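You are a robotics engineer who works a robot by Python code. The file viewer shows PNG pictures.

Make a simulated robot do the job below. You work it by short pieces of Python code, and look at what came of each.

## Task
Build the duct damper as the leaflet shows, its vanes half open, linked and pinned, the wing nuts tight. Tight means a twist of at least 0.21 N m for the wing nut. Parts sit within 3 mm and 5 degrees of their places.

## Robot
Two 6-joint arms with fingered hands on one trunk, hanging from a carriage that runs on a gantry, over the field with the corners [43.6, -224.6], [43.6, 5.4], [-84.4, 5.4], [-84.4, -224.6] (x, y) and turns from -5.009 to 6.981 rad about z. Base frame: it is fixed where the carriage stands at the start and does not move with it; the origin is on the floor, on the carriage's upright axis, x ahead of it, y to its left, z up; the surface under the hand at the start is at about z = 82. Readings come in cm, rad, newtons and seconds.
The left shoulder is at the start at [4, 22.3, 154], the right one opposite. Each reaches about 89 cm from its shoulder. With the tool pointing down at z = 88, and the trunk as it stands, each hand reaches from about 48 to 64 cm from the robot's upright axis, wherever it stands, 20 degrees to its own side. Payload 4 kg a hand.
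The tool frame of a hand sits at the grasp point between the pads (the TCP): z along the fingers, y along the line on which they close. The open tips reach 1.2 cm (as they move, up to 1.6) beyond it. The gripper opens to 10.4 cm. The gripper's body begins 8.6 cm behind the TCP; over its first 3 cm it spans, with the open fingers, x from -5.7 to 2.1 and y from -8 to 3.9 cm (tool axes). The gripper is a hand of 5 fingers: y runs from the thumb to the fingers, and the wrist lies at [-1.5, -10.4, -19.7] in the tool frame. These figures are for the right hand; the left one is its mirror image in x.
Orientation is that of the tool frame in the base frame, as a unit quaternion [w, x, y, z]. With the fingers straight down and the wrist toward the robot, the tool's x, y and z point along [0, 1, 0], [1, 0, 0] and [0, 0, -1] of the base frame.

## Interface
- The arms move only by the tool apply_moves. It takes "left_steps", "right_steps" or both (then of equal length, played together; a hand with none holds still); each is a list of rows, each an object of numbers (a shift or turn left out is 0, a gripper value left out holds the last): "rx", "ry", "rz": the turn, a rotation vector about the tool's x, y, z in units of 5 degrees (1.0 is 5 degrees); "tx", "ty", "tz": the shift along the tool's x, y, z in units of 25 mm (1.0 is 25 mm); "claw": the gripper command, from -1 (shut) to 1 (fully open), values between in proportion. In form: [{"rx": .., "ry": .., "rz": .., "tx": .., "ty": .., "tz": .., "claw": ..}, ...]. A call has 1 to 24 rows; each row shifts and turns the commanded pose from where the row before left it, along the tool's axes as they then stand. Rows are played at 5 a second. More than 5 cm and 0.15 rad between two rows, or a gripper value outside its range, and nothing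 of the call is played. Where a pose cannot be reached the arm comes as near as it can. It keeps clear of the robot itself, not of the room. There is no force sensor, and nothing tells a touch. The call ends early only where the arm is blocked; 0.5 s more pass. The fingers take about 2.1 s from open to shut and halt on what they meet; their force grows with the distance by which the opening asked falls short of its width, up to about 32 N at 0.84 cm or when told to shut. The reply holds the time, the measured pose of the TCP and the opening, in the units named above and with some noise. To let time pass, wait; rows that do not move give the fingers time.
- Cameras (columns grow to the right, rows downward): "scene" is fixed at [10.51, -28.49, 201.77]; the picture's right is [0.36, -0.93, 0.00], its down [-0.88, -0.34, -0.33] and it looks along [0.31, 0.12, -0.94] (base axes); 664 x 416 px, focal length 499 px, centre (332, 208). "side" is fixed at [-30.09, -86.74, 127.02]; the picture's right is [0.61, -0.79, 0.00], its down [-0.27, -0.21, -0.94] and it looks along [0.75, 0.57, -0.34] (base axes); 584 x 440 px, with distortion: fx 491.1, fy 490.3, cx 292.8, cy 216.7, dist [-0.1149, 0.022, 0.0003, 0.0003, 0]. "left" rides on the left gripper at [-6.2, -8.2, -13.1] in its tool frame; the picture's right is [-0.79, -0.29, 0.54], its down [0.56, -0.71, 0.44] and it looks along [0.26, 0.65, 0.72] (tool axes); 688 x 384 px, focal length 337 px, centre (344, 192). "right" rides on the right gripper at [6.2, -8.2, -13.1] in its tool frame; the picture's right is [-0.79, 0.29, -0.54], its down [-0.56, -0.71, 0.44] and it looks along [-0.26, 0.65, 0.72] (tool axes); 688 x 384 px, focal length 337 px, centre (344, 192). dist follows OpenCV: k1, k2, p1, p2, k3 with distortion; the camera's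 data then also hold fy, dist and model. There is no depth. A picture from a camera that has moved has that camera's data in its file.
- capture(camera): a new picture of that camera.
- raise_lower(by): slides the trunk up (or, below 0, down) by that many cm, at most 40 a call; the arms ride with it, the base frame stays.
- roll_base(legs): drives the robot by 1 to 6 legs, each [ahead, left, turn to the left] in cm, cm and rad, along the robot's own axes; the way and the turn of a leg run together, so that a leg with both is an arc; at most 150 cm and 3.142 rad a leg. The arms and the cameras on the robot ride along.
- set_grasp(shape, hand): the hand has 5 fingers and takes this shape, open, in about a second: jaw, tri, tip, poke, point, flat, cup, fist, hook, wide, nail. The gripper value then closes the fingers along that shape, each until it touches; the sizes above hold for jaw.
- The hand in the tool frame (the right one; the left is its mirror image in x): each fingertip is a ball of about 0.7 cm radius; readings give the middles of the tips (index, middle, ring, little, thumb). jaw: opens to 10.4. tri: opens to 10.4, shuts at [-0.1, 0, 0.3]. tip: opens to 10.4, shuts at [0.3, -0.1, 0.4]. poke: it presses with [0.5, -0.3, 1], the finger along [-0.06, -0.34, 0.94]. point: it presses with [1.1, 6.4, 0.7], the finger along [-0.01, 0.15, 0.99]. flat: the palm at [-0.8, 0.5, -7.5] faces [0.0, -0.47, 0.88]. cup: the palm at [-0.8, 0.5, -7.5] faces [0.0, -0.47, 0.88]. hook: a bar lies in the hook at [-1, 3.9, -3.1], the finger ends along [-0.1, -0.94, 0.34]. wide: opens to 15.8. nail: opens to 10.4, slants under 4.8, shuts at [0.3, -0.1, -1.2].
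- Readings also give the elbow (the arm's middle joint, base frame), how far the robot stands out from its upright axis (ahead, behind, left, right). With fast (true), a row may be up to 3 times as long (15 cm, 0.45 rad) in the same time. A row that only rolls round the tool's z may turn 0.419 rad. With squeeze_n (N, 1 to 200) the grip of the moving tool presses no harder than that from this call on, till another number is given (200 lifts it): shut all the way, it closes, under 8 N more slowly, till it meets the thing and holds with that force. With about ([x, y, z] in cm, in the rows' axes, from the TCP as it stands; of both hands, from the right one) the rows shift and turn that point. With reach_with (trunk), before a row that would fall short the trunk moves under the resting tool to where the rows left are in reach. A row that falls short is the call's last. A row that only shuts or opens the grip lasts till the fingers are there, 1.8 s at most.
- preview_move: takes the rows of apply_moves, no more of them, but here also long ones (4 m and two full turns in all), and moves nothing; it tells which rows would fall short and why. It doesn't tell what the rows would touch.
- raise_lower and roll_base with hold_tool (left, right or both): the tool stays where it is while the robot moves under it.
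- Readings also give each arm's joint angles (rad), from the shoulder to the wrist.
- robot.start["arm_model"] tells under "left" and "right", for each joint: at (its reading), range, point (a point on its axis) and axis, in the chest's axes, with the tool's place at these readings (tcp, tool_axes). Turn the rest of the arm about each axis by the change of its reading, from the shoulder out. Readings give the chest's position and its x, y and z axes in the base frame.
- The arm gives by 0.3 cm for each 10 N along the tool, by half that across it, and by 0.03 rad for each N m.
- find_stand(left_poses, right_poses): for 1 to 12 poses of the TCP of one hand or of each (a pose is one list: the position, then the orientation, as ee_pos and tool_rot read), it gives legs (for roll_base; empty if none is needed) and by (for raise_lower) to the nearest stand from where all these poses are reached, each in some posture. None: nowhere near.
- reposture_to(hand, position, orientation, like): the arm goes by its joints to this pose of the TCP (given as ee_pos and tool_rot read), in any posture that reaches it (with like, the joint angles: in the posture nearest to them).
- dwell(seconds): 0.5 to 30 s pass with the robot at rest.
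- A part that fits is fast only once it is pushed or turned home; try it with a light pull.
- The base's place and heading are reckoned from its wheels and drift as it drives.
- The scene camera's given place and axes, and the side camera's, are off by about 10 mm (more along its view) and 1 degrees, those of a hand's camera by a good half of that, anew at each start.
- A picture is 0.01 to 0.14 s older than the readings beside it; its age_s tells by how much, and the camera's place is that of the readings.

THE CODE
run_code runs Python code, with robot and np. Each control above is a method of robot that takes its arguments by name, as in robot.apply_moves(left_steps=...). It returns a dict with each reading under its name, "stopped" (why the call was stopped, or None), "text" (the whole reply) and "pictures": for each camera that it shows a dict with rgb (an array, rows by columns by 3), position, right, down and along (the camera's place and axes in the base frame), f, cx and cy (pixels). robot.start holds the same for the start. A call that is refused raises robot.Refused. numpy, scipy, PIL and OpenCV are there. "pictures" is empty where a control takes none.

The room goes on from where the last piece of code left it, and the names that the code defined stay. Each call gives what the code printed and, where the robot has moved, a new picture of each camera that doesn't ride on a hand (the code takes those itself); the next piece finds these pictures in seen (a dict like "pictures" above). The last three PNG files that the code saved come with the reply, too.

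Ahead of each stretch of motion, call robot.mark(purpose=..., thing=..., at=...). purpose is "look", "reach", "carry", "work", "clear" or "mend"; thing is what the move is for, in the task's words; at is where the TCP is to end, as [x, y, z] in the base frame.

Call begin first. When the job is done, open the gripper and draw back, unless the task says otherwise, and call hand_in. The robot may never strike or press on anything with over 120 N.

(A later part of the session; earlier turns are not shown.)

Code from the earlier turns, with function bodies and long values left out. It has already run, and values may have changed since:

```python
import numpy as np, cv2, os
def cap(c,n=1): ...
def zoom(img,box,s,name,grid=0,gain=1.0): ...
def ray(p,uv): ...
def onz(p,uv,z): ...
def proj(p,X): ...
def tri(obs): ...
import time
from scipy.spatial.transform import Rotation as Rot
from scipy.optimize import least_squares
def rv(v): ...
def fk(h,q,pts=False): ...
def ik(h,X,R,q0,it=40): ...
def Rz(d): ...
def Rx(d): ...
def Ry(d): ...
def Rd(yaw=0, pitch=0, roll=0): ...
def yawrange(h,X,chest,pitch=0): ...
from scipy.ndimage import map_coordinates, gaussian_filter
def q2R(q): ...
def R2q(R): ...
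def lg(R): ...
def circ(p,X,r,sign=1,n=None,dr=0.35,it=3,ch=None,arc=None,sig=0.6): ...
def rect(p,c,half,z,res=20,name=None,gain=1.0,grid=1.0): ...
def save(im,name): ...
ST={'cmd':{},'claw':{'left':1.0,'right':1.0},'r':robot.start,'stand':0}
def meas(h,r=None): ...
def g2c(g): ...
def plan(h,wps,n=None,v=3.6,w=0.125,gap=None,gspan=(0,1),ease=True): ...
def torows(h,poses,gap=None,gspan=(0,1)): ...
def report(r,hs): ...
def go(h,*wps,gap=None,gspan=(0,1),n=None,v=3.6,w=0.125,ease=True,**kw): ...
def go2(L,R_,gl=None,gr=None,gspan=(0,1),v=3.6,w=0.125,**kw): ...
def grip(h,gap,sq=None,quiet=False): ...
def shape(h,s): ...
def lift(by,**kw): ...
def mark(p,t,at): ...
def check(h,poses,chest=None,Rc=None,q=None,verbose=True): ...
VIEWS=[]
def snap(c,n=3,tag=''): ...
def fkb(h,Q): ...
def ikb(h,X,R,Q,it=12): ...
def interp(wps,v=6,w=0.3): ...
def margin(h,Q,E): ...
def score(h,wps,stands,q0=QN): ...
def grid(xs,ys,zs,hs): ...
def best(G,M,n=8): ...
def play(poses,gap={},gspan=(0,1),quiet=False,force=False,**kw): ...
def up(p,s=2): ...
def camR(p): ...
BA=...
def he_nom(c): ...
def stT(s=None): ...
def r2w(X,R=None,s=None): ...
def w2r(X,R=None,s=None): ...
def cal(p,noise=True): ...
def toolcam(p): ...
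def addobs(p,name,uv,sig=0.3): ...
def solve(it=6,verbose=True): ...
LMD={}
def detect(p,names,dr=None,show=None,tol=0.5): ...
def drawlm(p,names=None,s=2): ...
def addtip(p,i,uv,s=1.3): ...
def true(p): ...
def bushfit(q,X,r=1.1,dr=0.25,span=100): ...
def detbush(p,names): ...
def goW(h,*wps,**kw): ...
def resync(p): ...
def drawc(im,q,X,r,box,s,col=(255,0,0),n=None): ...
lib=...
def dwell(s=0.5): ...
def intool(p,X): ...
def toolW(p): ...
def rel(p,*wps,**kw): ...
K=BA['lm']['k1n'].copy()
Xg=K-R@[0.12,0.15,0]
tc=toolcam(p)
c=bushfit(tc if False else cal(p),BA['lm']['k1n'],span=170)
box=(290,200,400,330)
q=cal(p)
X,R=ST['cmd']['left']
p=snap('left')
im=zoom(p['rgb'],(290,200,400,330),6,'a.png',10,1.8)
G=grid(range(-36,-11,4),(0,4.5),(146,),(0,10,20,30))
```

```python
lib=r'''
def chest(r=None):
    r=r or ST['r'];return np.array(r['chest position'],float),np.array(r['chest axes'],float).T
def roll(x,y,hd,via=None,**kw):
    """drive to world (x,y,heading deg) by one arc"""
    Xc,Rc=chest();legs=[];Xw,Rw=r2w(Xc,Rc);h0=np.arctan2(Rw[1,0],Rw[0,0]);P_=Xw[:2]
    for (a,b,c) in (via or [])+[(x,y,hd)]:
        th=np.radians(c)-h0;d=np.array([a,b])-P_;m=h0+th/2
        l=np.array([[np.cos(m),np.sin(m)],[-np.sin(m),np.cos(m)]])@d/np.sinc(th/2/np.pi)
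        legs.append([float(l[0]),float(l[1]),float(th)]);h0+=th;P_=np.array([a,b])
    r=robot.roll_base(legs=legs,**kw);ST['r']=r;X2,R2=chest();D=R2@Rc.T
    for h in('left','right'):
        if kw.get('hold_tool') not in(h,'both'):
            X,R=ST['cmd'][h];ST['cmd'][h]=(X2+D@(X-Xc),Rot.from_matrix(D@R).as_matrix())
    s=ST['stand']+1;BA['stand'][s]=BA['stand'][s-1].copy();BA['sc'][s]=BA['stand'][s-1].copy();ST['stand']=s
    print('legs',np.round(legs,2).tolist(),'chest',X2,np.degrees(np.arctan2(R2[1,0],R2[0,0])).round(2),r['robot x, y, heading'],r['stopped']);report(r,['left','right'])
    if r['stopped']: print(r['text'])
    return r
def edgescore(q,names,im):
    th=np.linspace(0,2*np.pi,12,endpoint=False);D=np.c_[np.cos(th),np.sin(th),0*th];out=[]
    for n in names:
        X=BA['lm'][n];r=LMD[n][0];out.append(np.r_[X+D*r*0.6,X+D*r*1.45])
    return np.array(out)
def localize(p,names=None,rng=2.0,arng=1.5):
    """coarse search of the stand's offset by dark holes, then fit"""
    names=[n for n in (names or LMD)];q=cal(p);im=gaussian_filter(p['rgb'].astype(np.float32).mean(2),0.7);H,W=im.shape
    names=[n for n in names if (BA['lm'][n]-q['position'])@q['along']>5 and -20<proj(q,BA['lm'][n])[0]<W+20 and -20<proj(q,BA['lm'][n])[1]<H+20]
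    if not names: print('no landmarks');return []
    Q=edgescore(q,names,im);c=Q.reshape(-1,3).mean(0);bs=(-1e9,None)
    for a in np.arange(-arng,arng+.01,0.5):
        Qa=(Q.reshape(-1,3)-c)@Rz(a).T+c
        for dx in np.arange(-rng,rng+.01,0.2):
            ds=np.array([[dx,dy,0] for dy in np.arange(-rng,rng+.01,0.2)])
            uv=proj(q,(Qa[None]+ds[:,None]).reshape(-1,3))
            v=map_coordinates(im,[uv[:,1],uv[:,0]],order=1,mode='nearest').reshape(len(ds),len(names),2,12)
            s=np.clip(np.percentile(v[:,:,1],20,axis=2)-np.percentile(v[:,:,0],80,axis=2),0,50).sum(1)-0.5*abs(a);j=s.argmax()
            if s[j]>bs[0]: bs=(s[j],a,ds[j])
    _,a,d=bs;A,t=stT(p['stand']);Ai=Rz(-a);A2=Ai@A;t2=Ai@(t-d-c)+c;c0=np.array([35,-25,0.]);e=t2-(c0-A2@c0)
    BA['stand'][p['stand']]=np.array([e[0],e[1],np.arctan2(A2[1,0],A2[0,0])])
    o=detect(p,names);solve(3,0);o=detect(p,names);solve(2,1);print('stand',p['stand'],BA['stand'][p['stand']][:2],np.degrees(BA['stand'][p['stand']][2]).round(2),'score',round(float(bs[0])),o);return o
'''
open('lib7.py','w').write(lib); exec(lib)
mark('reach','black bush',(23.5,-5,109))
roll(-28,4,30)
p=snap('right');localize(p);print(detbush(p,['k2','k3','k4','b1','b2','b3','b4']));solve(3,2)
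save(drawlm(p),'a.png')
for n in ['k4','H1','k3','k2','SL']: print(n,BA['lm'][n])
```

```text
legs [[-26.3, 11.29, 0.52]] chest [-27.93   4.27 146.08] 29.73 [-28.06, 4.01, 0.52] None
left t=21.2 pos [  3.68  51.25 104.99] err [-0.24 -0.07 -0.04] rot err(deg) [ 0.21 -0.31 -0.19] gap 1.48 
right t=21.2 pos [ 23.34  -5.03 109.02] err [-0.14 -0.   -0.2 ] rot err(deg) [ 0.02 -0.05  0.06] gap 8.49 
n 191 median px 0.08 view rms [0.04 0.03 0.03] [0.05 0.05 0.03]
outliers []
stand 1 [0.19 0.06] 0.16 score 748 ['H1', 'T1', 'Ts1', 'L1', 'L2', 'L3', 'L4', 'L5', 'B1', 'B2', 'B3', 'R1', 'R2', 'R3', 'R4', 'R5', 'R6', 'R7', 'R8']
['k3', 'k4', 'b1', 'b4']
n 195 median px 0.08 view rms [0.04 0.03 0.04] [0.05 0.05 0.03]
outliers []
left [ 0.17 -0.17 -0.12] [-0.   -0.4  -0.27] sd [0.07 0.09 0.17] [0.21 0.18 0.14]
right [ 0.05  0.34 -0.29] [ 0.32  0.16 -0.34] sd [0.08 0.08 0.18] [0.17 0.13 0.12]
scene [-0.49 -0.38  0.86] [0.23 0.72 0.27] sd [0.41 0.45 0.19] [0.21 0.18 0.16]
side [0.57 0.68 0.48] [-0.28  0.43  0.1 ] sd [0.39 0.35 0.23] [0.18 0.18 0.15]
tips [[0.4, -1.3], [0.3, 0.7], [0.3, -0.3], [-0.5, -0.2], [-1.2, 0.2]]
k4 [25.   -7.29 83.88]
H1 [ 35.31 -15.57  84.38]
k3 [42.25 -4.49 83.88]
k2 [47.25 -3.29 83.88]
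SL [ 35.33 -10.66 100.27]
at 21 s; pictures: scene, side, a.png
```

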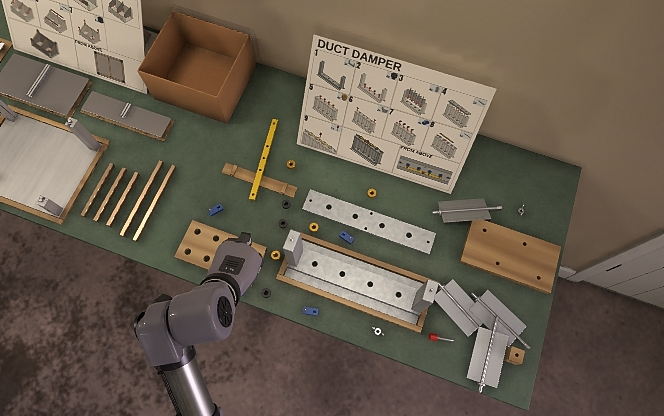

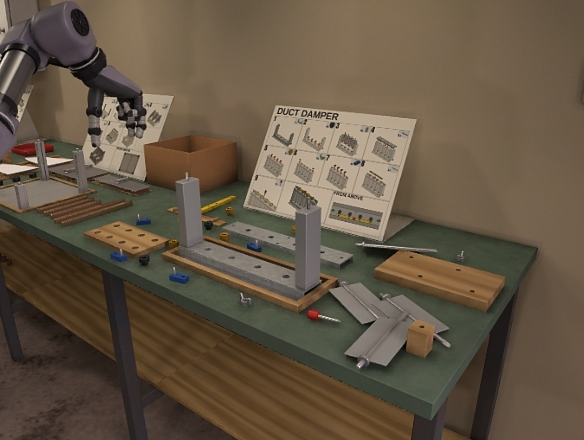

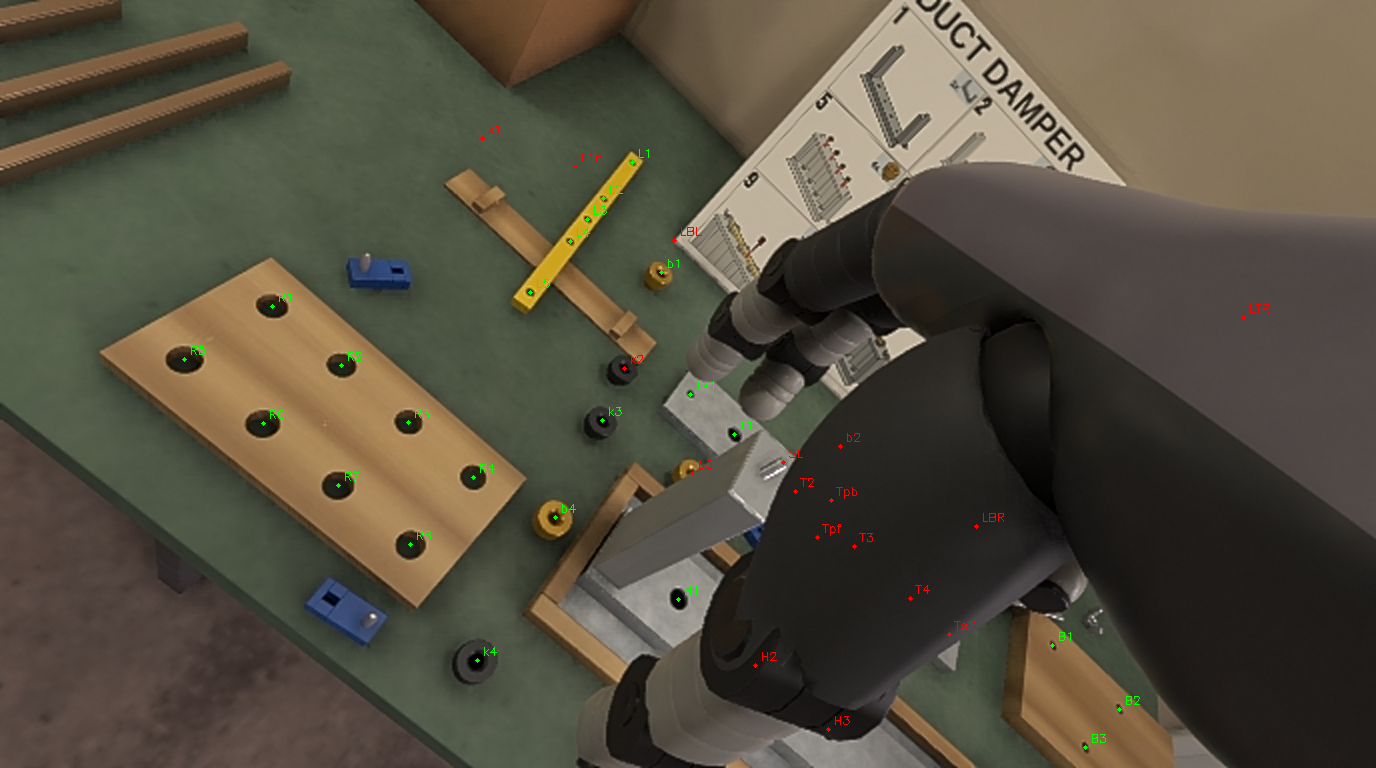

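```python
v3=cal(VIEWS[3]);v0=cal(VIEWS[0]);v1=cal(VIEWS[1]);vq=cal(p)
h2=lambda u,v:(u/2-.25,v/2-.25)
print(tri([(v3,h2(62,397)),(vq,h2(760,521)),(v1,(180.3,181.5))]))
print(tri([(v3,h2(103,289)),(vq,h2(759,430))]), tri([(v3,h2(0,359)),(vq,h2(727,490))]), tri([(v3,h2(157,320)),(v1,(198.3,177.8))]))
print('table z at rack corner', tri([(vq,h2(510,87)),(cal(VIEWS[7]),h2(672,516)),(v0,(227,122))]))
R=Rd(0);K=BA['lm']['k4'].copy();Xg=K-R@[-0.03,0.0,0];Xg[2]=K[2]+0.05
mark('reach','black bush',Xg)
rel(p,(Xg+[-0.5,0,7],R),Xg+[0,0,2.2],gap=3.3,gspan=(0,0.7))
p=snap('right');print(detect(p,list(LMD)),detbush(p,['k4','b4','k3']));solve(3,1);print(intool(p,BA['lm']['k4']),p['tips'][[0,1,4]])
save(drawlm(p),'a.png')
```

```text
(array([ 32.95, -11.71,  98.86]), array([0.27, 0.14, 0.2 ]))
(array([37.61, -9.54, 98.44]), array([0.01, 0.01])) (array([33.25, -9.53, 98.52]), array([0.02, 0.02])) (array([ 37.5 , -11.88,  98.77]), array([0.01, 0.01]))
table z at rack corner (array([63.71, 20.41, 82.26]), array([0.16, 0.17, 0.07]))
right t=23.4 pos [24.9  -7.47 85.95] err [-0.13 -0.19 -0.46] rot err(deg) [ 0.18 -0.14  0.03] gap 3.2 
['Ts1', 'R3', 'R4', 'R6', 'R7', 'R8'] ['k4', 'b4', 'k3']
n 204 median px 0.08 view rms [0.04 0.03 0.04] [0.05 0.05 0.05]
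outliers []
[0.02 0.02 2.12] [[ 0.78  2.27  0.38]
 [-1.08  2.33  0.38]
 [ 0.   -2.51  0.24]]
at 23 s; pictures: scene, side, a.png
```

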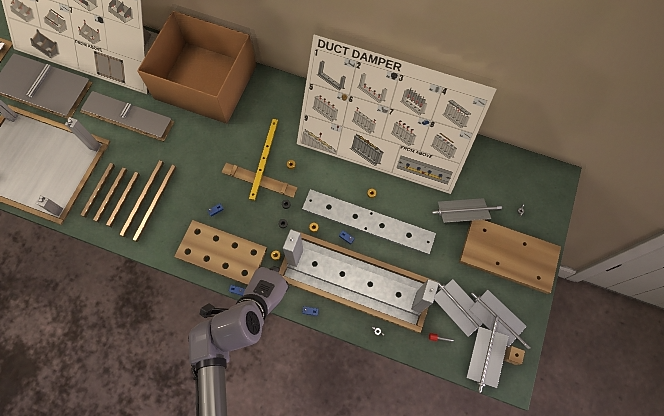

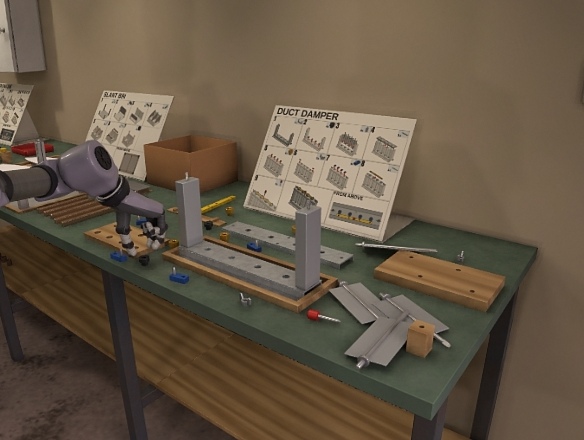

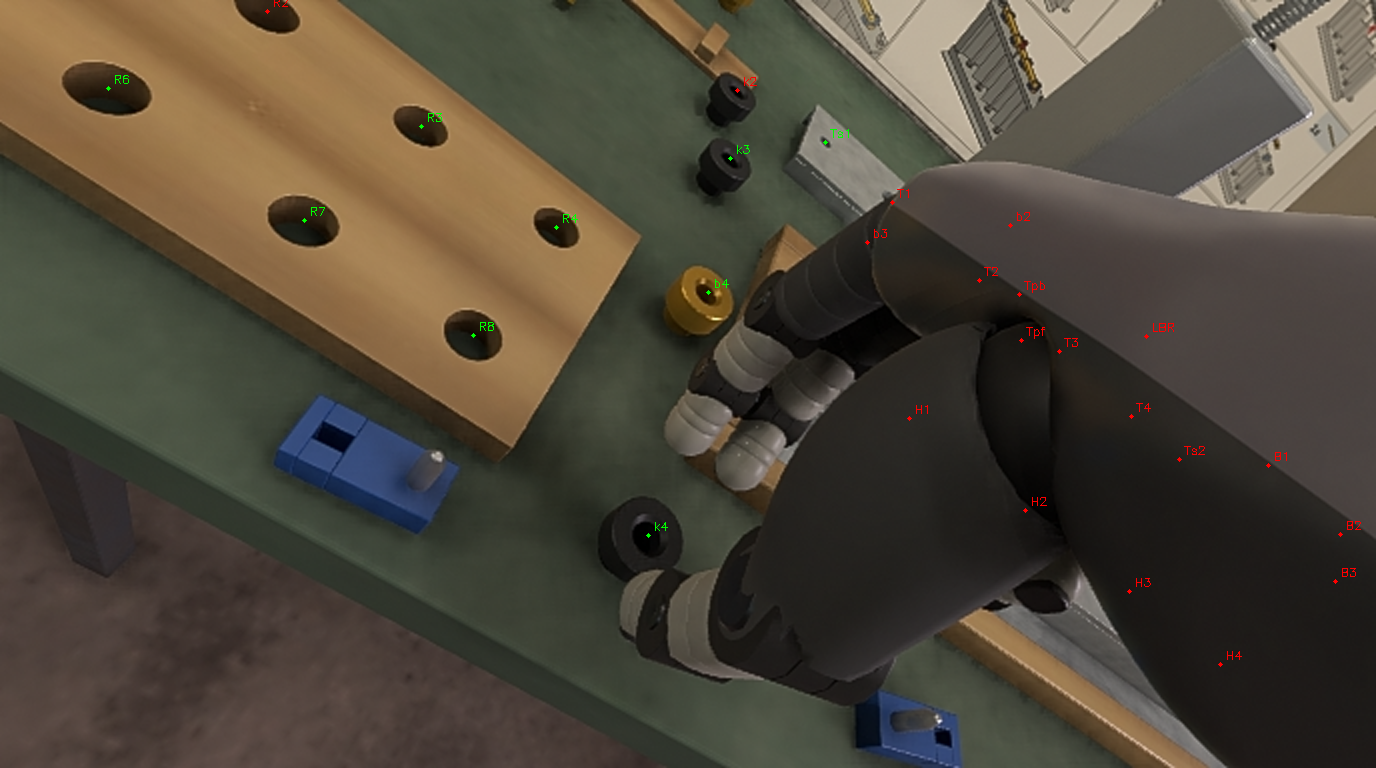

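```python
K=BA['lm']['k4'].copy();Xg=K-R@[0.0,0.0,0];Xg[2]=K[2]+0.05
rel(p,Xg,v=1.2)
grip('right',0,9)
p=snap('right');c=bushfit(cal(p),K,span=170);print(c,intool(p,c[0]))
a=zoom(p['rgb'],(290,200,400,330),6,None,10,1.8)
H=BA['lm']['H1']
mark('carry','black bush',H+[0,0,0.9])
rel(p,Xg+[0,0,3],np.array([26,-15.8,88.5]),(H+[-2.0,-0.3,3.6],Rd(0)))
p=snap('right');print(detect(p,list(LMD)));solve(3,1)
b=zoom(p['rgb'],(290,200,400,330),6,None,10,1.8)
save(np.hstack([a,b]),'a.png');save(drawlm(p),'b.png')
```

```text
right t=24.6 pos [25.   -7.09 84.1 ] err [-0.05  0.17 -0.24] rot err(deg) [ 0.18 -0.14  0.03] gap 3.2 
right t=26.1 pos [24.98 -7.12 84.09] err [-0.07  0.14 -0.25] rot err(deg) [ 0.18 -0.14  0.03] gap 1.43 
tips [[0.68, 1.3, 0.4], [-0.96, 1.37, 0.42], [-2.53, -0.74, -6.08], [-4.19, -0.96, -6.52], [-0.02, -1.6, 0.32]]
(array([25.03, -7.36, 83.92]), np.float64(1.044071581348753), 0.1012099761726658, 4.9244489669799805) [-0.11  0.07  0.16]
right t=28.0 pos [ 33.33 -15.96  88.02] err [-0.06 -0.07 -0.21] rot err(deg) [-0.05 -0.2  -0.18] gap 1.33 
[]
n 204 median px 0.08 view rms [0.04 0.03 0.04] [0.05 0.05 0.05]
outliers []
at 28 s; pictures: scene, side, a.png, b.png
```

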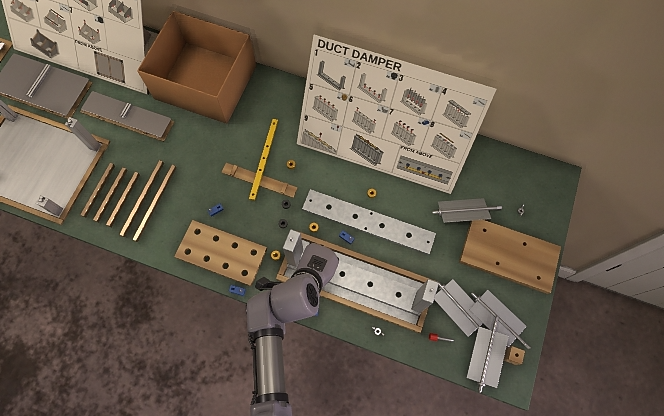

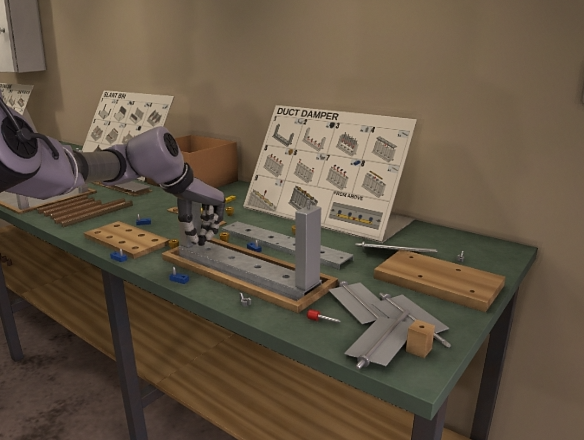

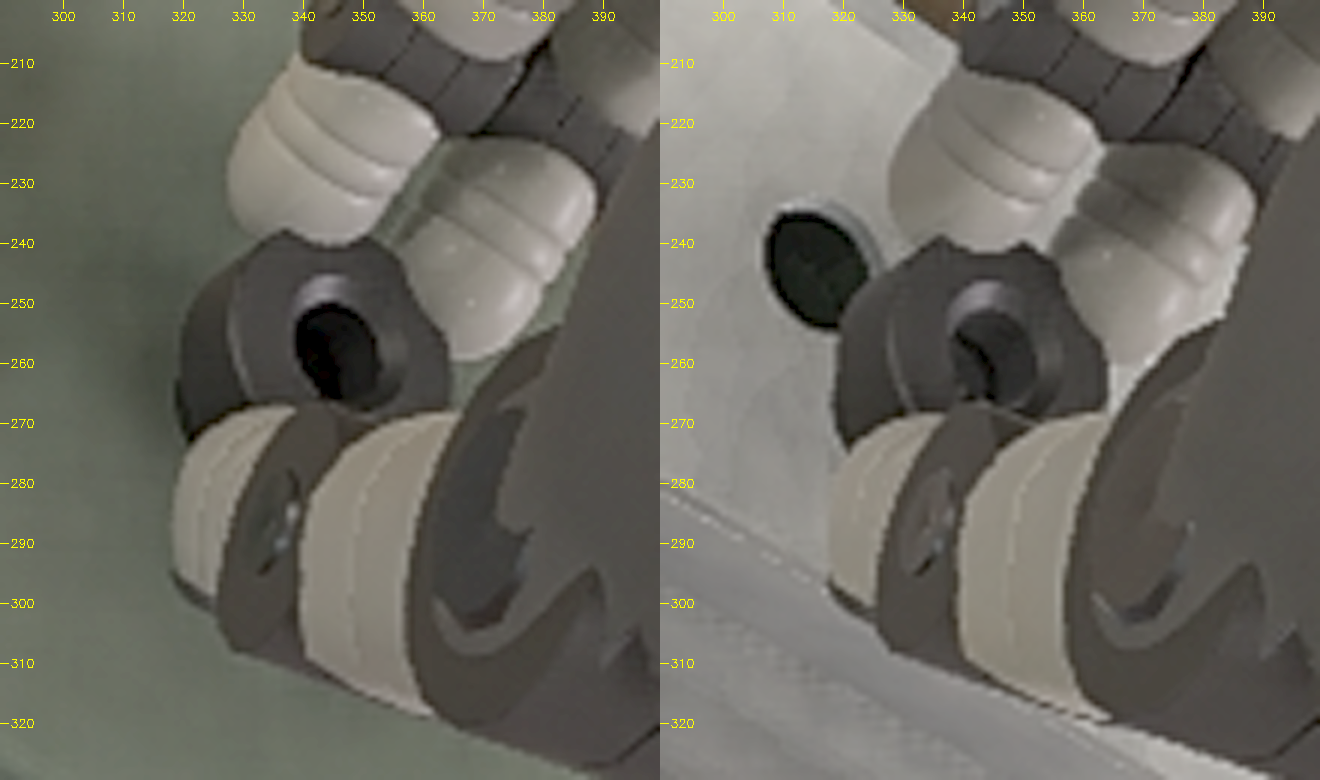

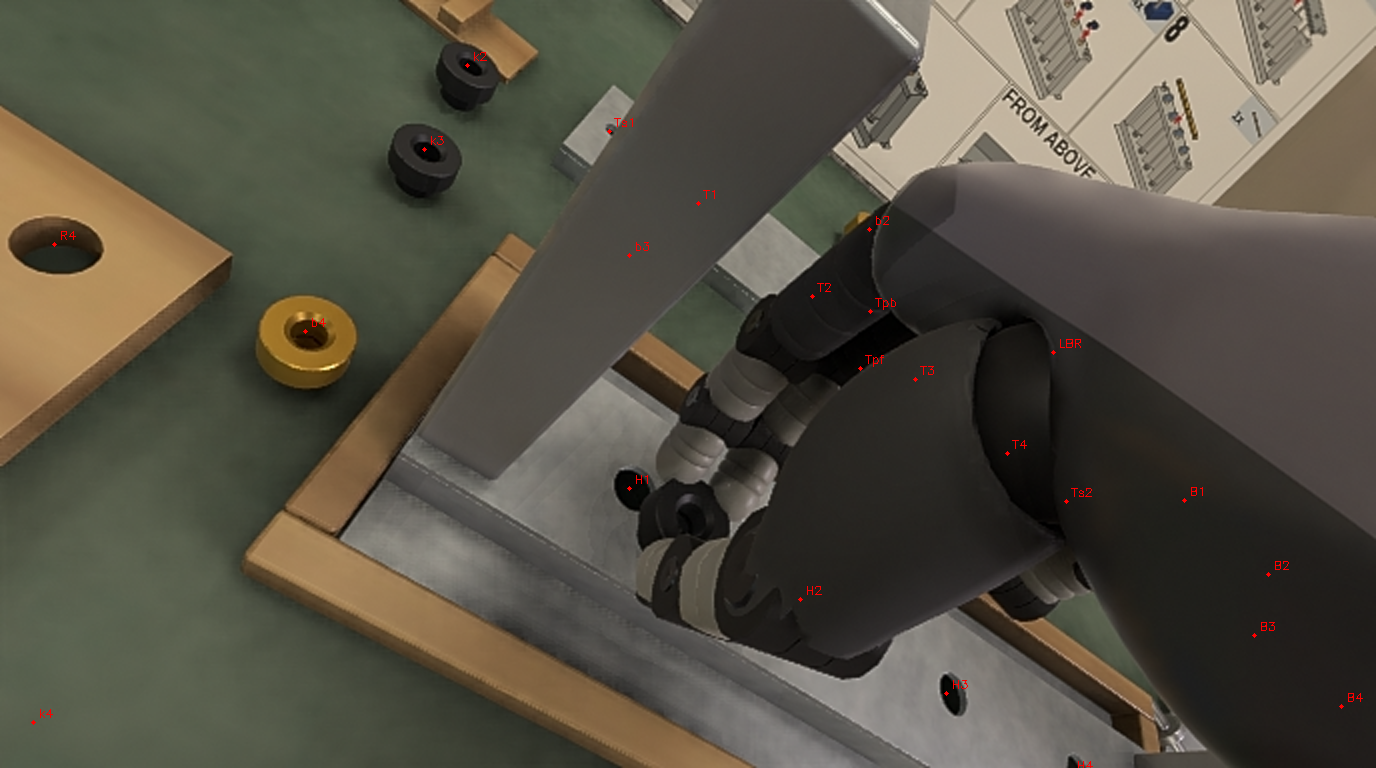

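```python
lib=r'''
def fitmodel(pics,fn,x0,sig,rngs=(4,3,2,1.5),minG=2.0,prior=None,fs=0.4):
    """fn(x,k)-> list of 3D polylines seen in picture k; fits x to colour edges"""
    x0=np.array(x0,float);sig=np.array(sig,float);x=x0.copy();xp=x0 if prior is None else np.array(prior,float)
    ims=[gaussian_filter(np.sqrt(p['rgb'].astype(np.float32)/255)*255,(0.5,0.5,0)) for p in pics]
    for rg in rngs:
        T=[]
        for k,p in enumerate(pics):
            U=[];N=[]
            for L in fn(x,k):
                uv=np.atleast_2d(proj(p,L));t=np.gradient(uv,axis=0);t/=np.linalg.norm(t,axis=1)[:,None]+1e-9;U.append(uv);N.append(np.c_[-t[:,1],t[:,0]])
            U=np.vstack(U);N=np.vstack(N);s=np.arange(-rg-0.5,rg+0.51,0.125);Q=U[:,None]+N[:,None]*s[None,:,None]
            v=np.stack([map_coordinates(ims[k][...,c],[Q[...,1].ravel(),Q[...,0].ravel()],order=1,mode='nearest') for c in range(3)],-1).reshape(len(U),len(s),3)
            g=np.linalg.norm(gaussian_filter(np.gradient(v,axis=1),(0,2.5,0)),axis=2)*8/np.sqrt(3)
            gw=g*np.exp(-0.5*(s/(0.9*rg))**2);j=gw.argmax(1);ar=np.arange(len(U))
            for _ in range(6):
                jl=np.clip(j-1,0,len(s)-1);jr=np.clip(j+1,0,len(s)-1);j=np.where(g[ar,jl]>g[ar,j],jl,np.where(g[ar,jr]>g[ar,j],jr,j))
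            Hh,Ww=p['rgb'].shape[:2]
            w=np.clip(g[ar,j]/(3*minG),0,1)*(g[ar,j]>minG)*(j>0)*(j<len(s)-1)*(U[:,0]>2)*(U[:,0]<Ww-3)*(U[:,1]>2)*(U[:,1]<Hh-3)
            T.append((Q[ar,j],N,w))
        def res(z):
            out=[]
            for k,p in enumerate(pics):
                U=proj(p,np.vstack(fn(z,k)));e=((U-T[k][0])*T[k][1]).sum(1);f_=fs*max(1,rg/1.5)
                out.append(T[k][2]*np.sign(e)*np.sqrt(np.log1p((e/f_)**2))*f_/0.6)
            return np.concatenate(out+[(z-xp)/sig])
        so=least_squares(res,x,x_scale=sig,max_nfev=30);x=so.x
    sd=np.sqrt(np.diag(np.linalg.inv(so.jac.T@so.jac)));n=sum((t[2]>0).sum() for t in T)
    return x,sd,float(np.sqrt((so.fun[:-len(x)]**2).sum()/max(n,1))*0.6)
def drawm(p,Ls,box=None,s=6,gain=1.6,pad=15):
    uv=proj(p,np.vstack(Ls))
    if box is None:
        Hh,Ww=p['rgb'].shape[:2];box=(max(0,int(uv[:,0].min()-pad)),max(0,int(uv[:,1].min()-pad)),min(Ww,int(uv[:,0].max()+pad)),min(Hh,int(uv[:,1].max()+pad)))
    im=zoom(p['rgb'],box,s,None,10,gain)
    for a in (uv-box[:2]+.5)*s:
        if np.abs(a).max()<1e4: cv2.circle(im,(int(a[0]),int(a[1])),1,(255,0,0),-1)
    return im
def hcat(ims):
    H=max(i.shape[0] for i in ims);return np.hstack([np.pad(i,((0,H-i.shape[0]),(0,4),(0,0))) for i in ims])
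def vcat(ims):
    W=max(i.shape[1] for i in ims);return np.vstack([np.pad(i,((0,4),(0,W-i.shape[1]),(0,0))) for i in ims])
def arc(r,z,a0,a1,st=8):
    a=np.radians(np.arange(a0,a1+.1,st));return np.c_[r*np.cos(a),r*np.sin(a),np.full(len(a),z)]
def bush_inhand(p,z0=0.1,th=0.8,xy=(0,0),zs=0.06):
    tc=toolcam(p);m=np.array([1 if p['cam']=='right' else -1,1,1])
    base=[arc(1.1,0,-40,45,5),arc(1.1,0,165,200,5),arc(1.1,th,-35,25,5),arc(0.58,0,-30,200,12),arc(0.425,0.155,60,200,12)]
    fn=lambda x,k:[(L*m)@rv([x[3],x[4],0]).T+x[:3] for L in base]
    x,sd,e=fitmodel([tc],fn,[xy[0],xy[1],z0,0,0],[0.3,0.3,zs,0.08,0.08],minG=1.2)
    print('in hand',x[:3],'tilt',np.degrees(x[3:]),'sd',sd[:3],np.degrees(sd[3:]),'rms %.2f'%e)
    return x,drawm(tc,fn(x,0),(300,215,390,300),7,1.8)
def holefit(p,X,r,arcs=((0,360),),zs=0.001):
    q=cal(p);base=[arc(r,0,a,b,8) for a,b in arcs];fn=lambda x,k:[L+x for L in base]
    x,sd,e=fitmodel([q],fn,X,[0.4,0.4,zs]);return x,e,fn(x,0)
'''
open('lib8.py','w').write(lib); exec(lib)
xa,ia=bush_inhand(VIEWS[p['id']-1],0.15);xb,ib=bush_inhand(p,0.15)
xl,il=bush_inhand(VIEWS[18],-0.03)
Hx,e,L=holefit(p,BA['lm']['H1'],0.69,((-40,200),));print(Hx,e,BA['lm']['H1'],intool(p,Hx))
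save(vcat([hcat([ia,ib]),hcat([il,drawm(cal(p),L,s=10)])]),'a.png')
```

```text
in hand [-0.15  0.06  0.11] tilt [-0.68 -2.38] sd [0.02 0.04 0.05] [1.86 1.01] rms 0.35
in hand [-0.14 -0.02  0.1 ] tilt [-1.17 -0.58] sd [0.02 0.04 0.05] [1.82 1.  ] rms 0.34
in hand [-0.09  0.02 -0.03] tilt [-0.6   1.13] sd [0.02 0.03 0.05] [1.82 0.97] rms 0.33
[ 35.44 -15.75  84.36] 0.3102710914230352 [ 35.34 -15.57  84.36] [0.32 2.05 3.76]
at 28 s; pictures: a.png
```

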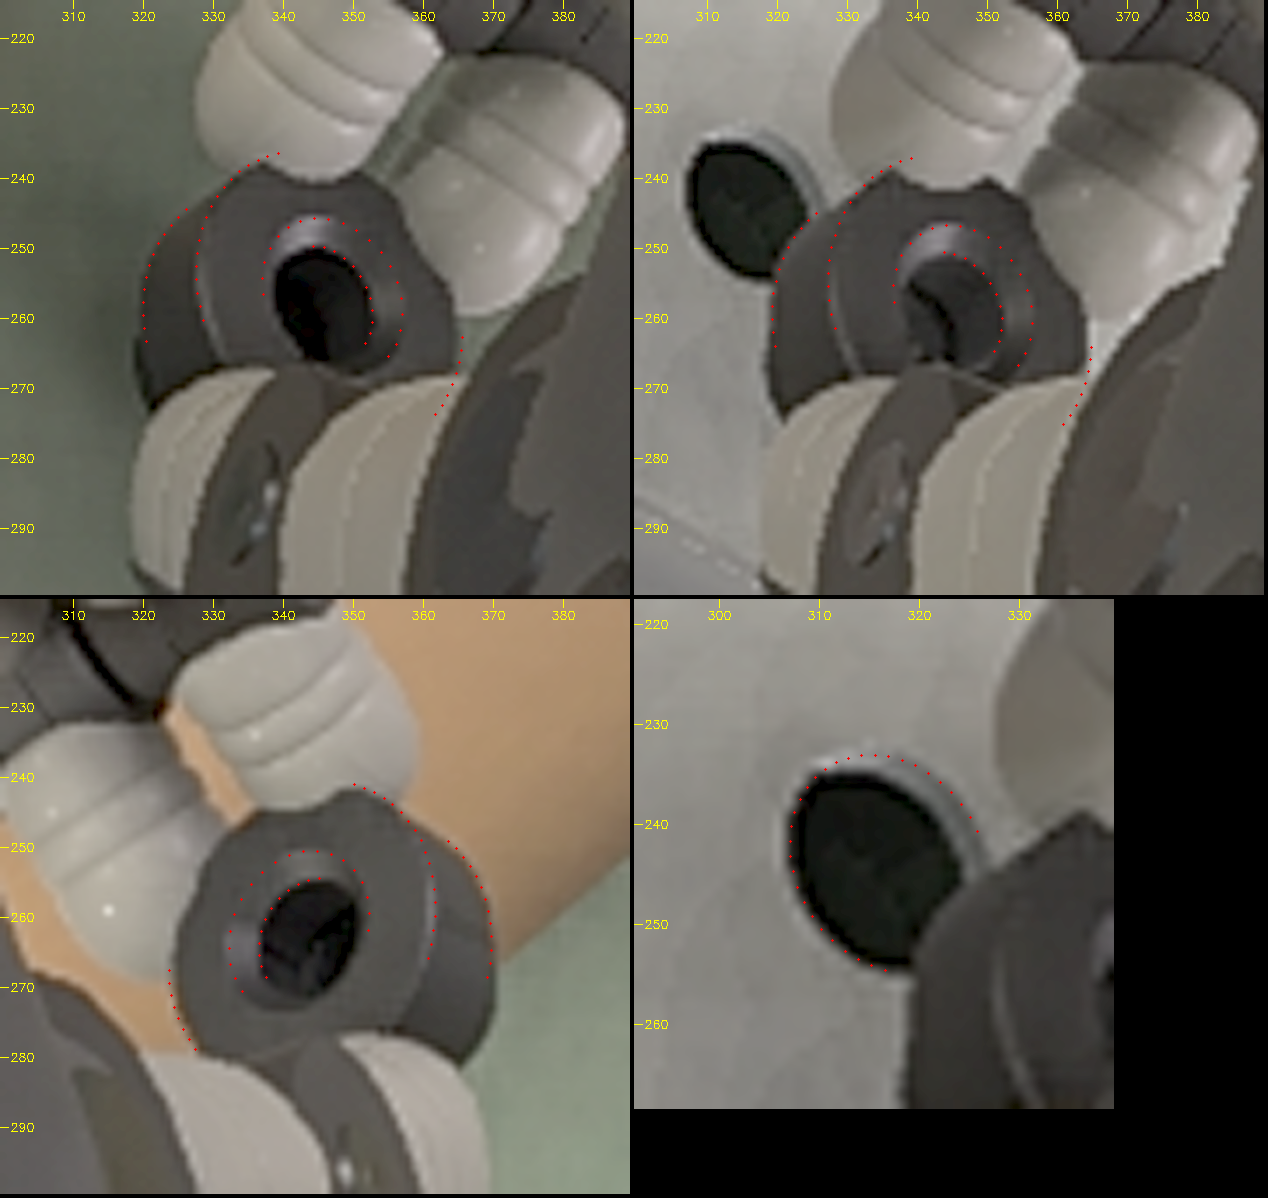

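```python
lib=r'''
def lmmodel(n,q):
    X=BA['lm'][n];v=X-q['position'];a=np.degrees(np.arctan2(v[1],v[0]));tn=np.hypot(v[0],v[1])/abs(v[2])
    if n in('H1','H2','H3','H4','T1','T2','T3','T4','Ts1','Ts2','Tpb','Tpf'):
        r=0.70 if len(n)==2 else 0.355;t=0.1;sp=np.degrees(np.arccos(min(0.9,t*tn/r)))-12
        return [arc(r,-t,a-sp,a+sp,8),arc(r,t,a+180-sp,a+180+sp,8)]
    if n[0] in 'kb' : return [arc(1.1,0,a-100,a+100,8),arc(1.1,-(0.8 if n[0]=='k' else 1.2),a+100,a+140,8),arc(1.1,-(0.8 if n[0]=='k' else 1.2),a+220,a+260,8)]
    if n[0]=='K': return [arc(1.1,0,a-100,a+100,8),arc(1.1,-0.8,a+100,a+260,8)]
    return [arc(LMD[n][0]+0.01,0,0,350,10)]
def edgeq(q,Ls,minG=3):
    im=np.sqrt(q['rgb'].astype(np.float32)/255)*255;ok=[]
    for L in Ls:
        uv=proj(q,L);t=np.gradient(uv,axis=0);t/=np.linalg.norm(t,axis=1)[:,None]+1e-9;N=np.c_[-t[:,1],t[:,0]]
        s=np.arange(-2.5,2.6,0.5);Q=uv[:,None]+N[:,None]*s[None,:,None]
        v=np.stack([map_coordinates(im[...,c],[Q[...,1].ravel(),Q[...,0].ravel()],order=1,mode='nearest') for c in range(3)],-1).reshape(len(uv),len(s),3)
        g=np.linalg.norm(v[:,2:]-v[:,:-2],axis=2)/np.sqrt(3);j=g.argmax(1);ok+=list((np.abs(j-4)<=1)&(g.max(1)>minG))
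    return np.mean(ok)
def detect(p,names=None,rngs=(4,2.5,1.5),minq=0.7):
    q=cal(p);out=[];Hh,Ww=q['rgb'].shape[:2]
    for n in (names or LMD):
        if n not in LMD: continue
        X=BA['lm'][n]
        if (X-q['position'])@q['along']<3: continue
        uv=proj(q,X)
        if not(8<uv[0]<Ww-8 and 8<uv[1]<Hh-8): continue
        base=lmmodel(n,q);rp=np.ptp(proj(q,np.vstack(base)+X),axis=0).min()/2
        if rp<1.8: continue
        u0,v0=max(0,int(uv[0])-60),max(0,int(uv[1])-60);qc=dict(q,rgb=q['rgb'][v0:v0+120,u0:u0+120],cx=q['cx']-u0,cy=q['cy']-v0)
        fn=lambda x,k:[L+X+[x[0],x[1],0] for L in base]
        x,sd,e=fitmodel([qc],fn,[0,0],[0.5,0.5],rngs=tuple(min(r,max(1.5,0.8*rp)) for r in rngs))
        if edgeq(qc,fn(x,0))>minq: addobs(p,n,proj(q,X+[x[0],x[1],0]),0.25);out.append(n)
    return out
def retire(*ns):
    for n in ns: LMD.pop(n,None)
'''
open('lib9.py','w').write(lib); exec(lib)
for n in ['k2','k3','b1','b2','b3','b4']: LMD[n]=(0.4,1,None)
t0=time.time()
for v in VIEWS:
    if v['cam'] in('left','right') and v['id'] not in (4,12,14,17,18): print(v['id'],v['cam'],detect(v))
solve(4,2);print(time.time()-t0)
for i,v in BA['view'].items(): print(i,VIEWS[i]['cam'],v[:3],np.degrees(v[3:]))
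save(drawlm(p),'a.png');print(intool(p,BA['lm']['H1']),BA['lm']['H1'])
```

```text
2 right ['H2', 'H3', 'H4', 'T1', 'T2', 'T3', 'T4', 'Ts1', 'Ts2', 'Tpb', 'Tpf', 'B1', 'b1', 'b3']
3 right ['H1', 'H2', 'H3', 'H4', 'T1', 'T2', 'T3', 'T4', 'Ts1', 'Tpb', 'Tpf', 'L2', 'L3', 'L4', 'k2', 'b1', 'b3']
5 right ['T1', 'T2', 'T3', 'T4', 'Ts2', 'Tpb', 'Tpf', 'B1', 'B2', 'B3', 'b2']
6 left ['T1', 'L1', 'L2', 'L3', 'L4', 'L5', 'k2', 'b1']
7 left ['L1', 'L2', 'L3', 'L4', 'L5', 'k2', 'b1']
8 right ['T1', 'T2', 'T3', 'T4', 'Ts2', 'Tpb', 'Tpf', 'B1', 'b2']
10 left ['L1', 'L2', 'L3', 'L4', 'L5']
15 left ['L2', 'L3', 'L4', 'b1']
16 left ['L2', 'L3', 'L4']
19 right ['L4', 'L5', 'R1', 'R2', 'R3', 'R4', 'R5', 'R6', 'R7', 'R8', 'k2', 'k3', 'b4']
20 right ['R3', 'R4', 'k2', 'k3', 'b4']
21 right ['R4', 'k2', 'k3', 'b4']
22 right ['k2', 'k3', 'b4']
n 214 median px 0.09 view rms [0.04 0.03 0.04] [0.05 0.05 0.04]
outliers []
left [ 0.16 -0.18 -0.12] [-0.02 -0.39 -0.25] sd [0.07 0.08 0.16] [0.19 0.16 0.13]
right [ 0.05  0.36 -0.22] [ 0.33  0.09 -0.3 ] sd [0.07 0.06 0.16] [0.13 0.11 0.11]
scene [-0.36 -0.36  0.94] [0.25 0.65 0.28] sd [0.39 0.42 0.18] [0.2  0.17 0.14]
side [0.63 0.76 0.57] [-0.25  0.4   0.12] sd [0.35 0.34 0.21] [0.17 0.17 0.12]
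tips [[0.5, -1.2], [0.5, 0.7], [0.2, -0.5], [-0.4, -0.4], [-1.0, 0.3]]
5.905792713165283
2 right [-0.03 -0.04  0.  ] [-0.09  0.04  0.05]
3 right [-0.   -0.02  0.04] [-0.06 -0.03 -0.02]
6 left [ 0.04  0.03 -0.01] [ 0.04 -0.06  0.01]
7 left [ 0.08 -0.01  0.02] [-0.03 -0.08  0.07]
8 right [0.01 0.03 0.05] [ 0.07 -0.05  0.  ]
5 right [ 0.   -0.02  0.02] [-0.03 -0.03 -0.02]
10 left [-0.05 -0.04  0.03] [-0.04  0.06 -0.03]
12 left [-0.01 -0.01  0.  ] [-0.01  0.01 -0.01]
14 left [-0.01  0.03 -0.02] [0.03 0.01 0.01]
15 left [ 0.    0.06 -0.09] [0.08 0.04 0.03]
16 left [-0.06 -0.01  0.05] [-0.01 -0.   -0.05]
19 right [ 0.03 -0.02 -0.01] [ 0.01 -0.03  0.07]
20 right [-0.04 -0.03 -0.04] [ 0.03  0.03 -0.08]
21 right [ 0.01 -0.01 -0.04] [ 0.    0.02 -0.03]
22 right [ 0.    0.06 -0.04] [0.03 0.07 0.03]
[0.39 1.96 3.71] [ 35.33 -15.56  84.35]
at 28 s; pictures: a.png
```

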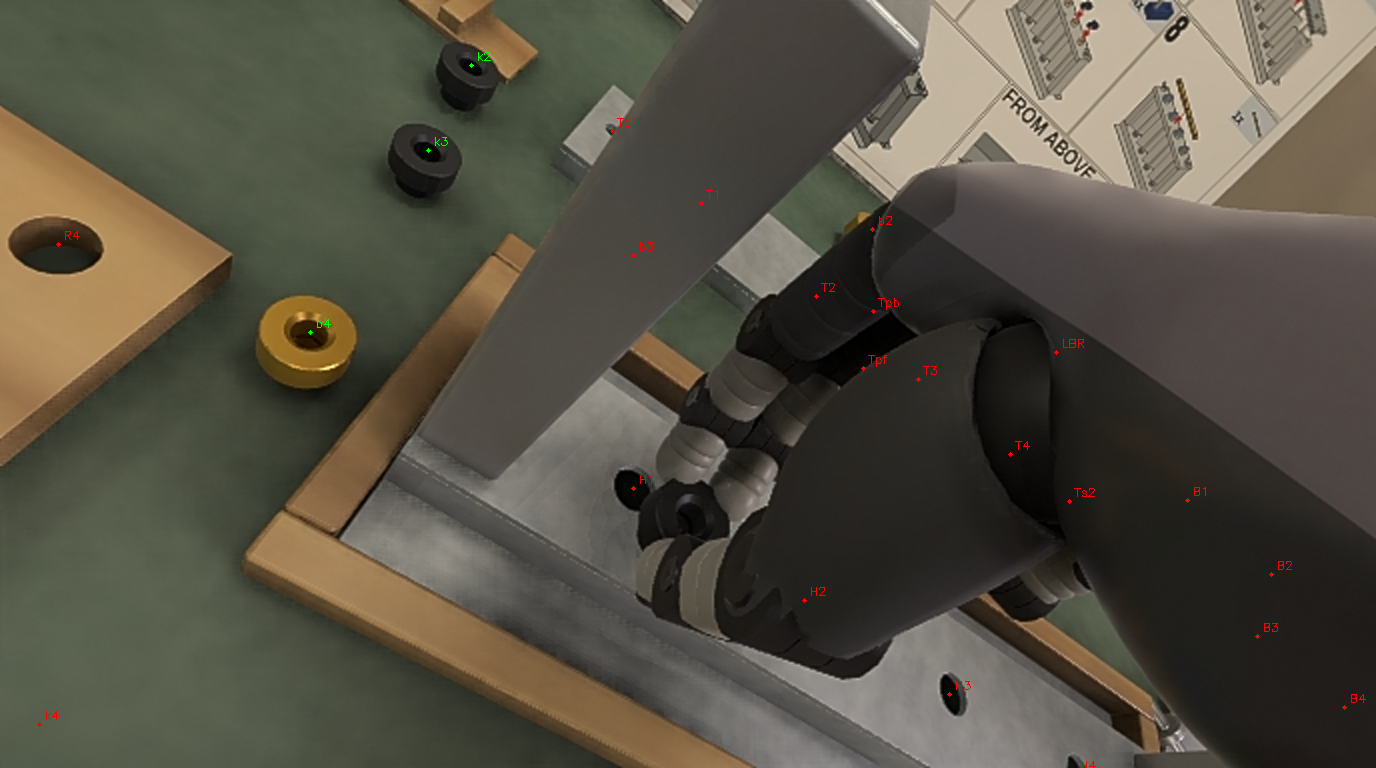

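```python
addobs(p,'H1',proj(cal(p),holefit(p,BA['lm']['H1']+[0,0,.1],0.70,((-40,200),))[0]-[0,0,.1]),0.4);solve(2,0)
def bushtarget(H,x,R,h):
    """tool position that puts the held bush's lower end h above the plate at H"""
    b=x[:3]+rv([x[3],x[4],0])@[0,0,1.65]
    return H+[0,0,0.1+h]-R@b
Xt=bushtarget(BA['lm']['H1'],xb,Rd(0),0.35)
rel(p,(Xt,Rd(0)),v=1.0)
p=snap('right');print(detect(p));solve(2,1);xb,ib=bush_inhand(p,0.12)
print('to go',bushtarget(BA['lm']['H1'],xb,Rd(0),0.35)-toolW(p)[0],np.degrees(lg(toolW(p)[1]@Rd(0).T)))
save(drawlm(p),'a.png')
```

```text
right t=29.3 pos [ 35.25 -15.36  86.59] err [-0.07  0.02 -0.16] rot err(deg) [-0.18 -0.2  -0.08] gap 1.45 
['k2', 'k3']
n 217 median px 0.09 view rms [0.04 0.03 0.04] [0.05 0.04 0.04]
outliers []
in hand [-0.11  0.    0.11] tilt [ 3.75 -0.5 ] sd [0.02 0.04 0.05] [1.64 0.96] rms 0.32
to go [ 0.13 -0.09  0.07] [-0.09 -0.15  0.15]
at 29 s; pictures: scene, side, a.png
```

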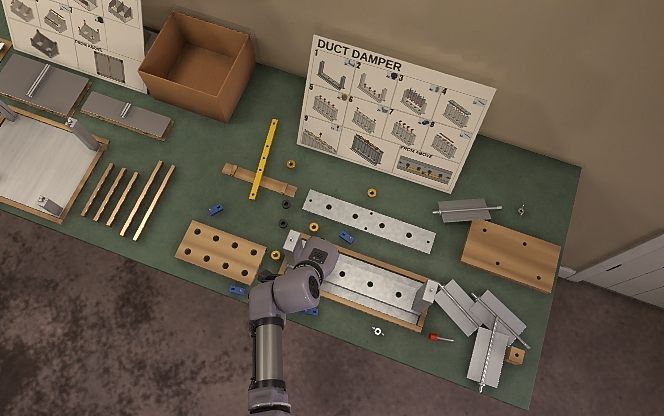

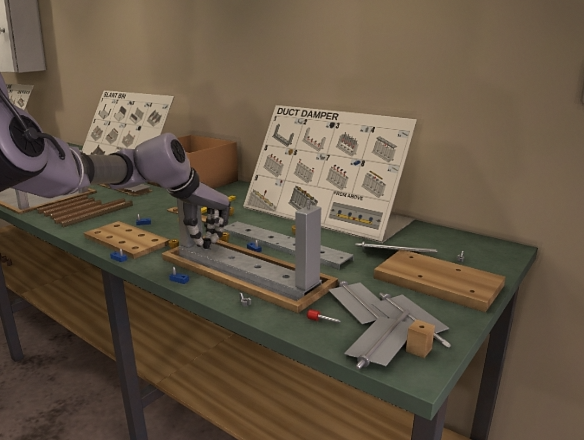

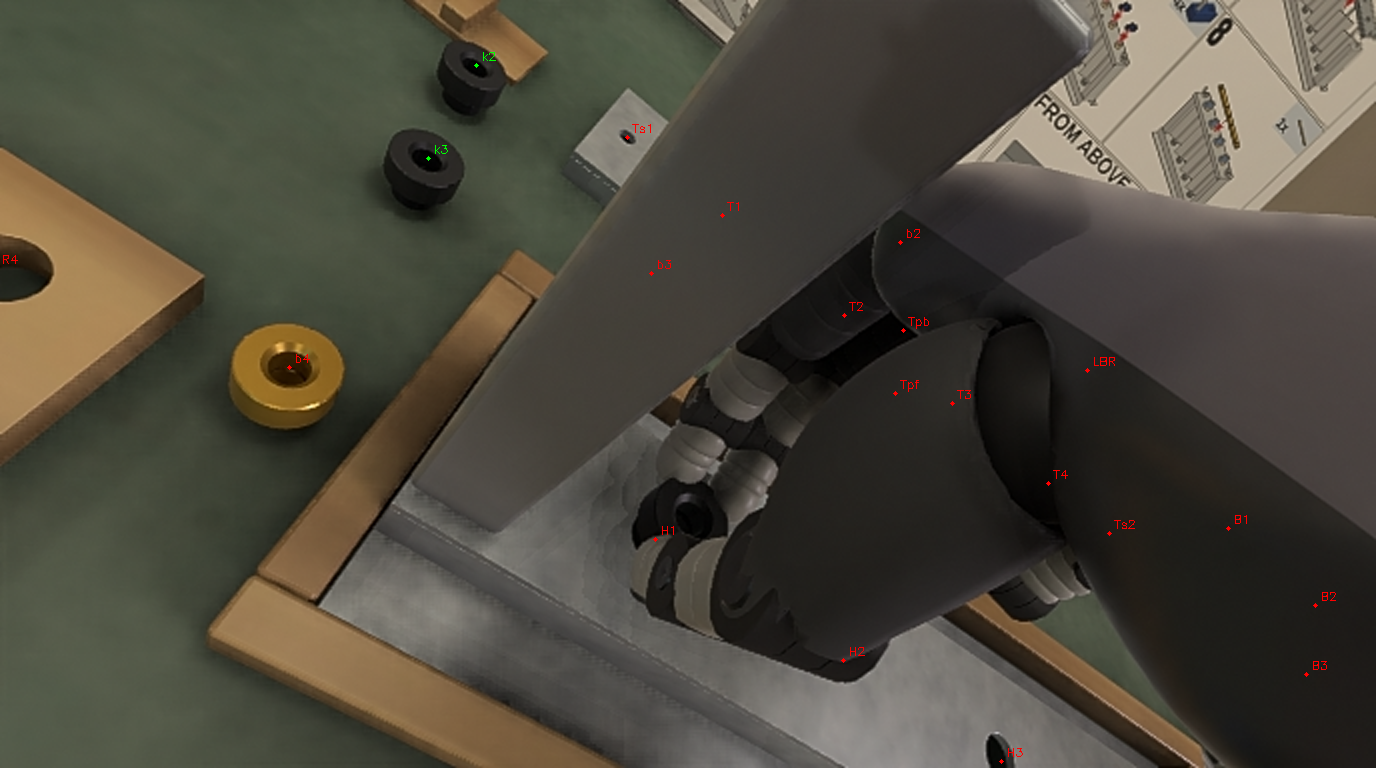

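```python
xb[3:]=0
Xt=bushtarget(BA['lm']['H1'],xb,Rd(0),0.25)
rel(p,Xt,Xt-[0,0,1.05],v=0.45)
p=snap('right');print(detect(p));solve(2,1);xc,ic=bush_inhand(p,0.12,zs=0.2)
Xw,Rw=toolW(p);print('tool',Xw,'bush top',Xw+Rw@xc[:3],'H1',BA['lm']['H1'],p['tips'][[0,1,4]])
save(hcat([ic,zoom(snap('side')['rgb'],(180,215,235,265),12,None,10,1.4)]),'a.png')
```

```text
right t=30.6 pos [ 35.4  -15.34  85.92] err [0.07 0.14 0.25] rot err(deg) [-0.1  -0.44  0.08] gap 1.4 
['k2', 'k3', 'b4']
n 220 median px 0.09 view rms [0.04 0.03 0.04] [0.04 0.05 0.04]
outliers []
in hand [-0.17  0.07  0.08] tilt [ 2.3  -8.89] sd [0.04 0.06 0.09] [2.51 1.17] rms 0.36
tool [ 35.49 -15.27  85.85] bush top [ 35.56 -15.45  85.77] H1 [ 35.33 -15.57  84.36] [[ 0.68  1.3   0.4 ]
 [-0.96  1.14  0.36]
 [ 0.   -1.57  0.32]]
at 31 s; pictures: scene, side, a.png
```

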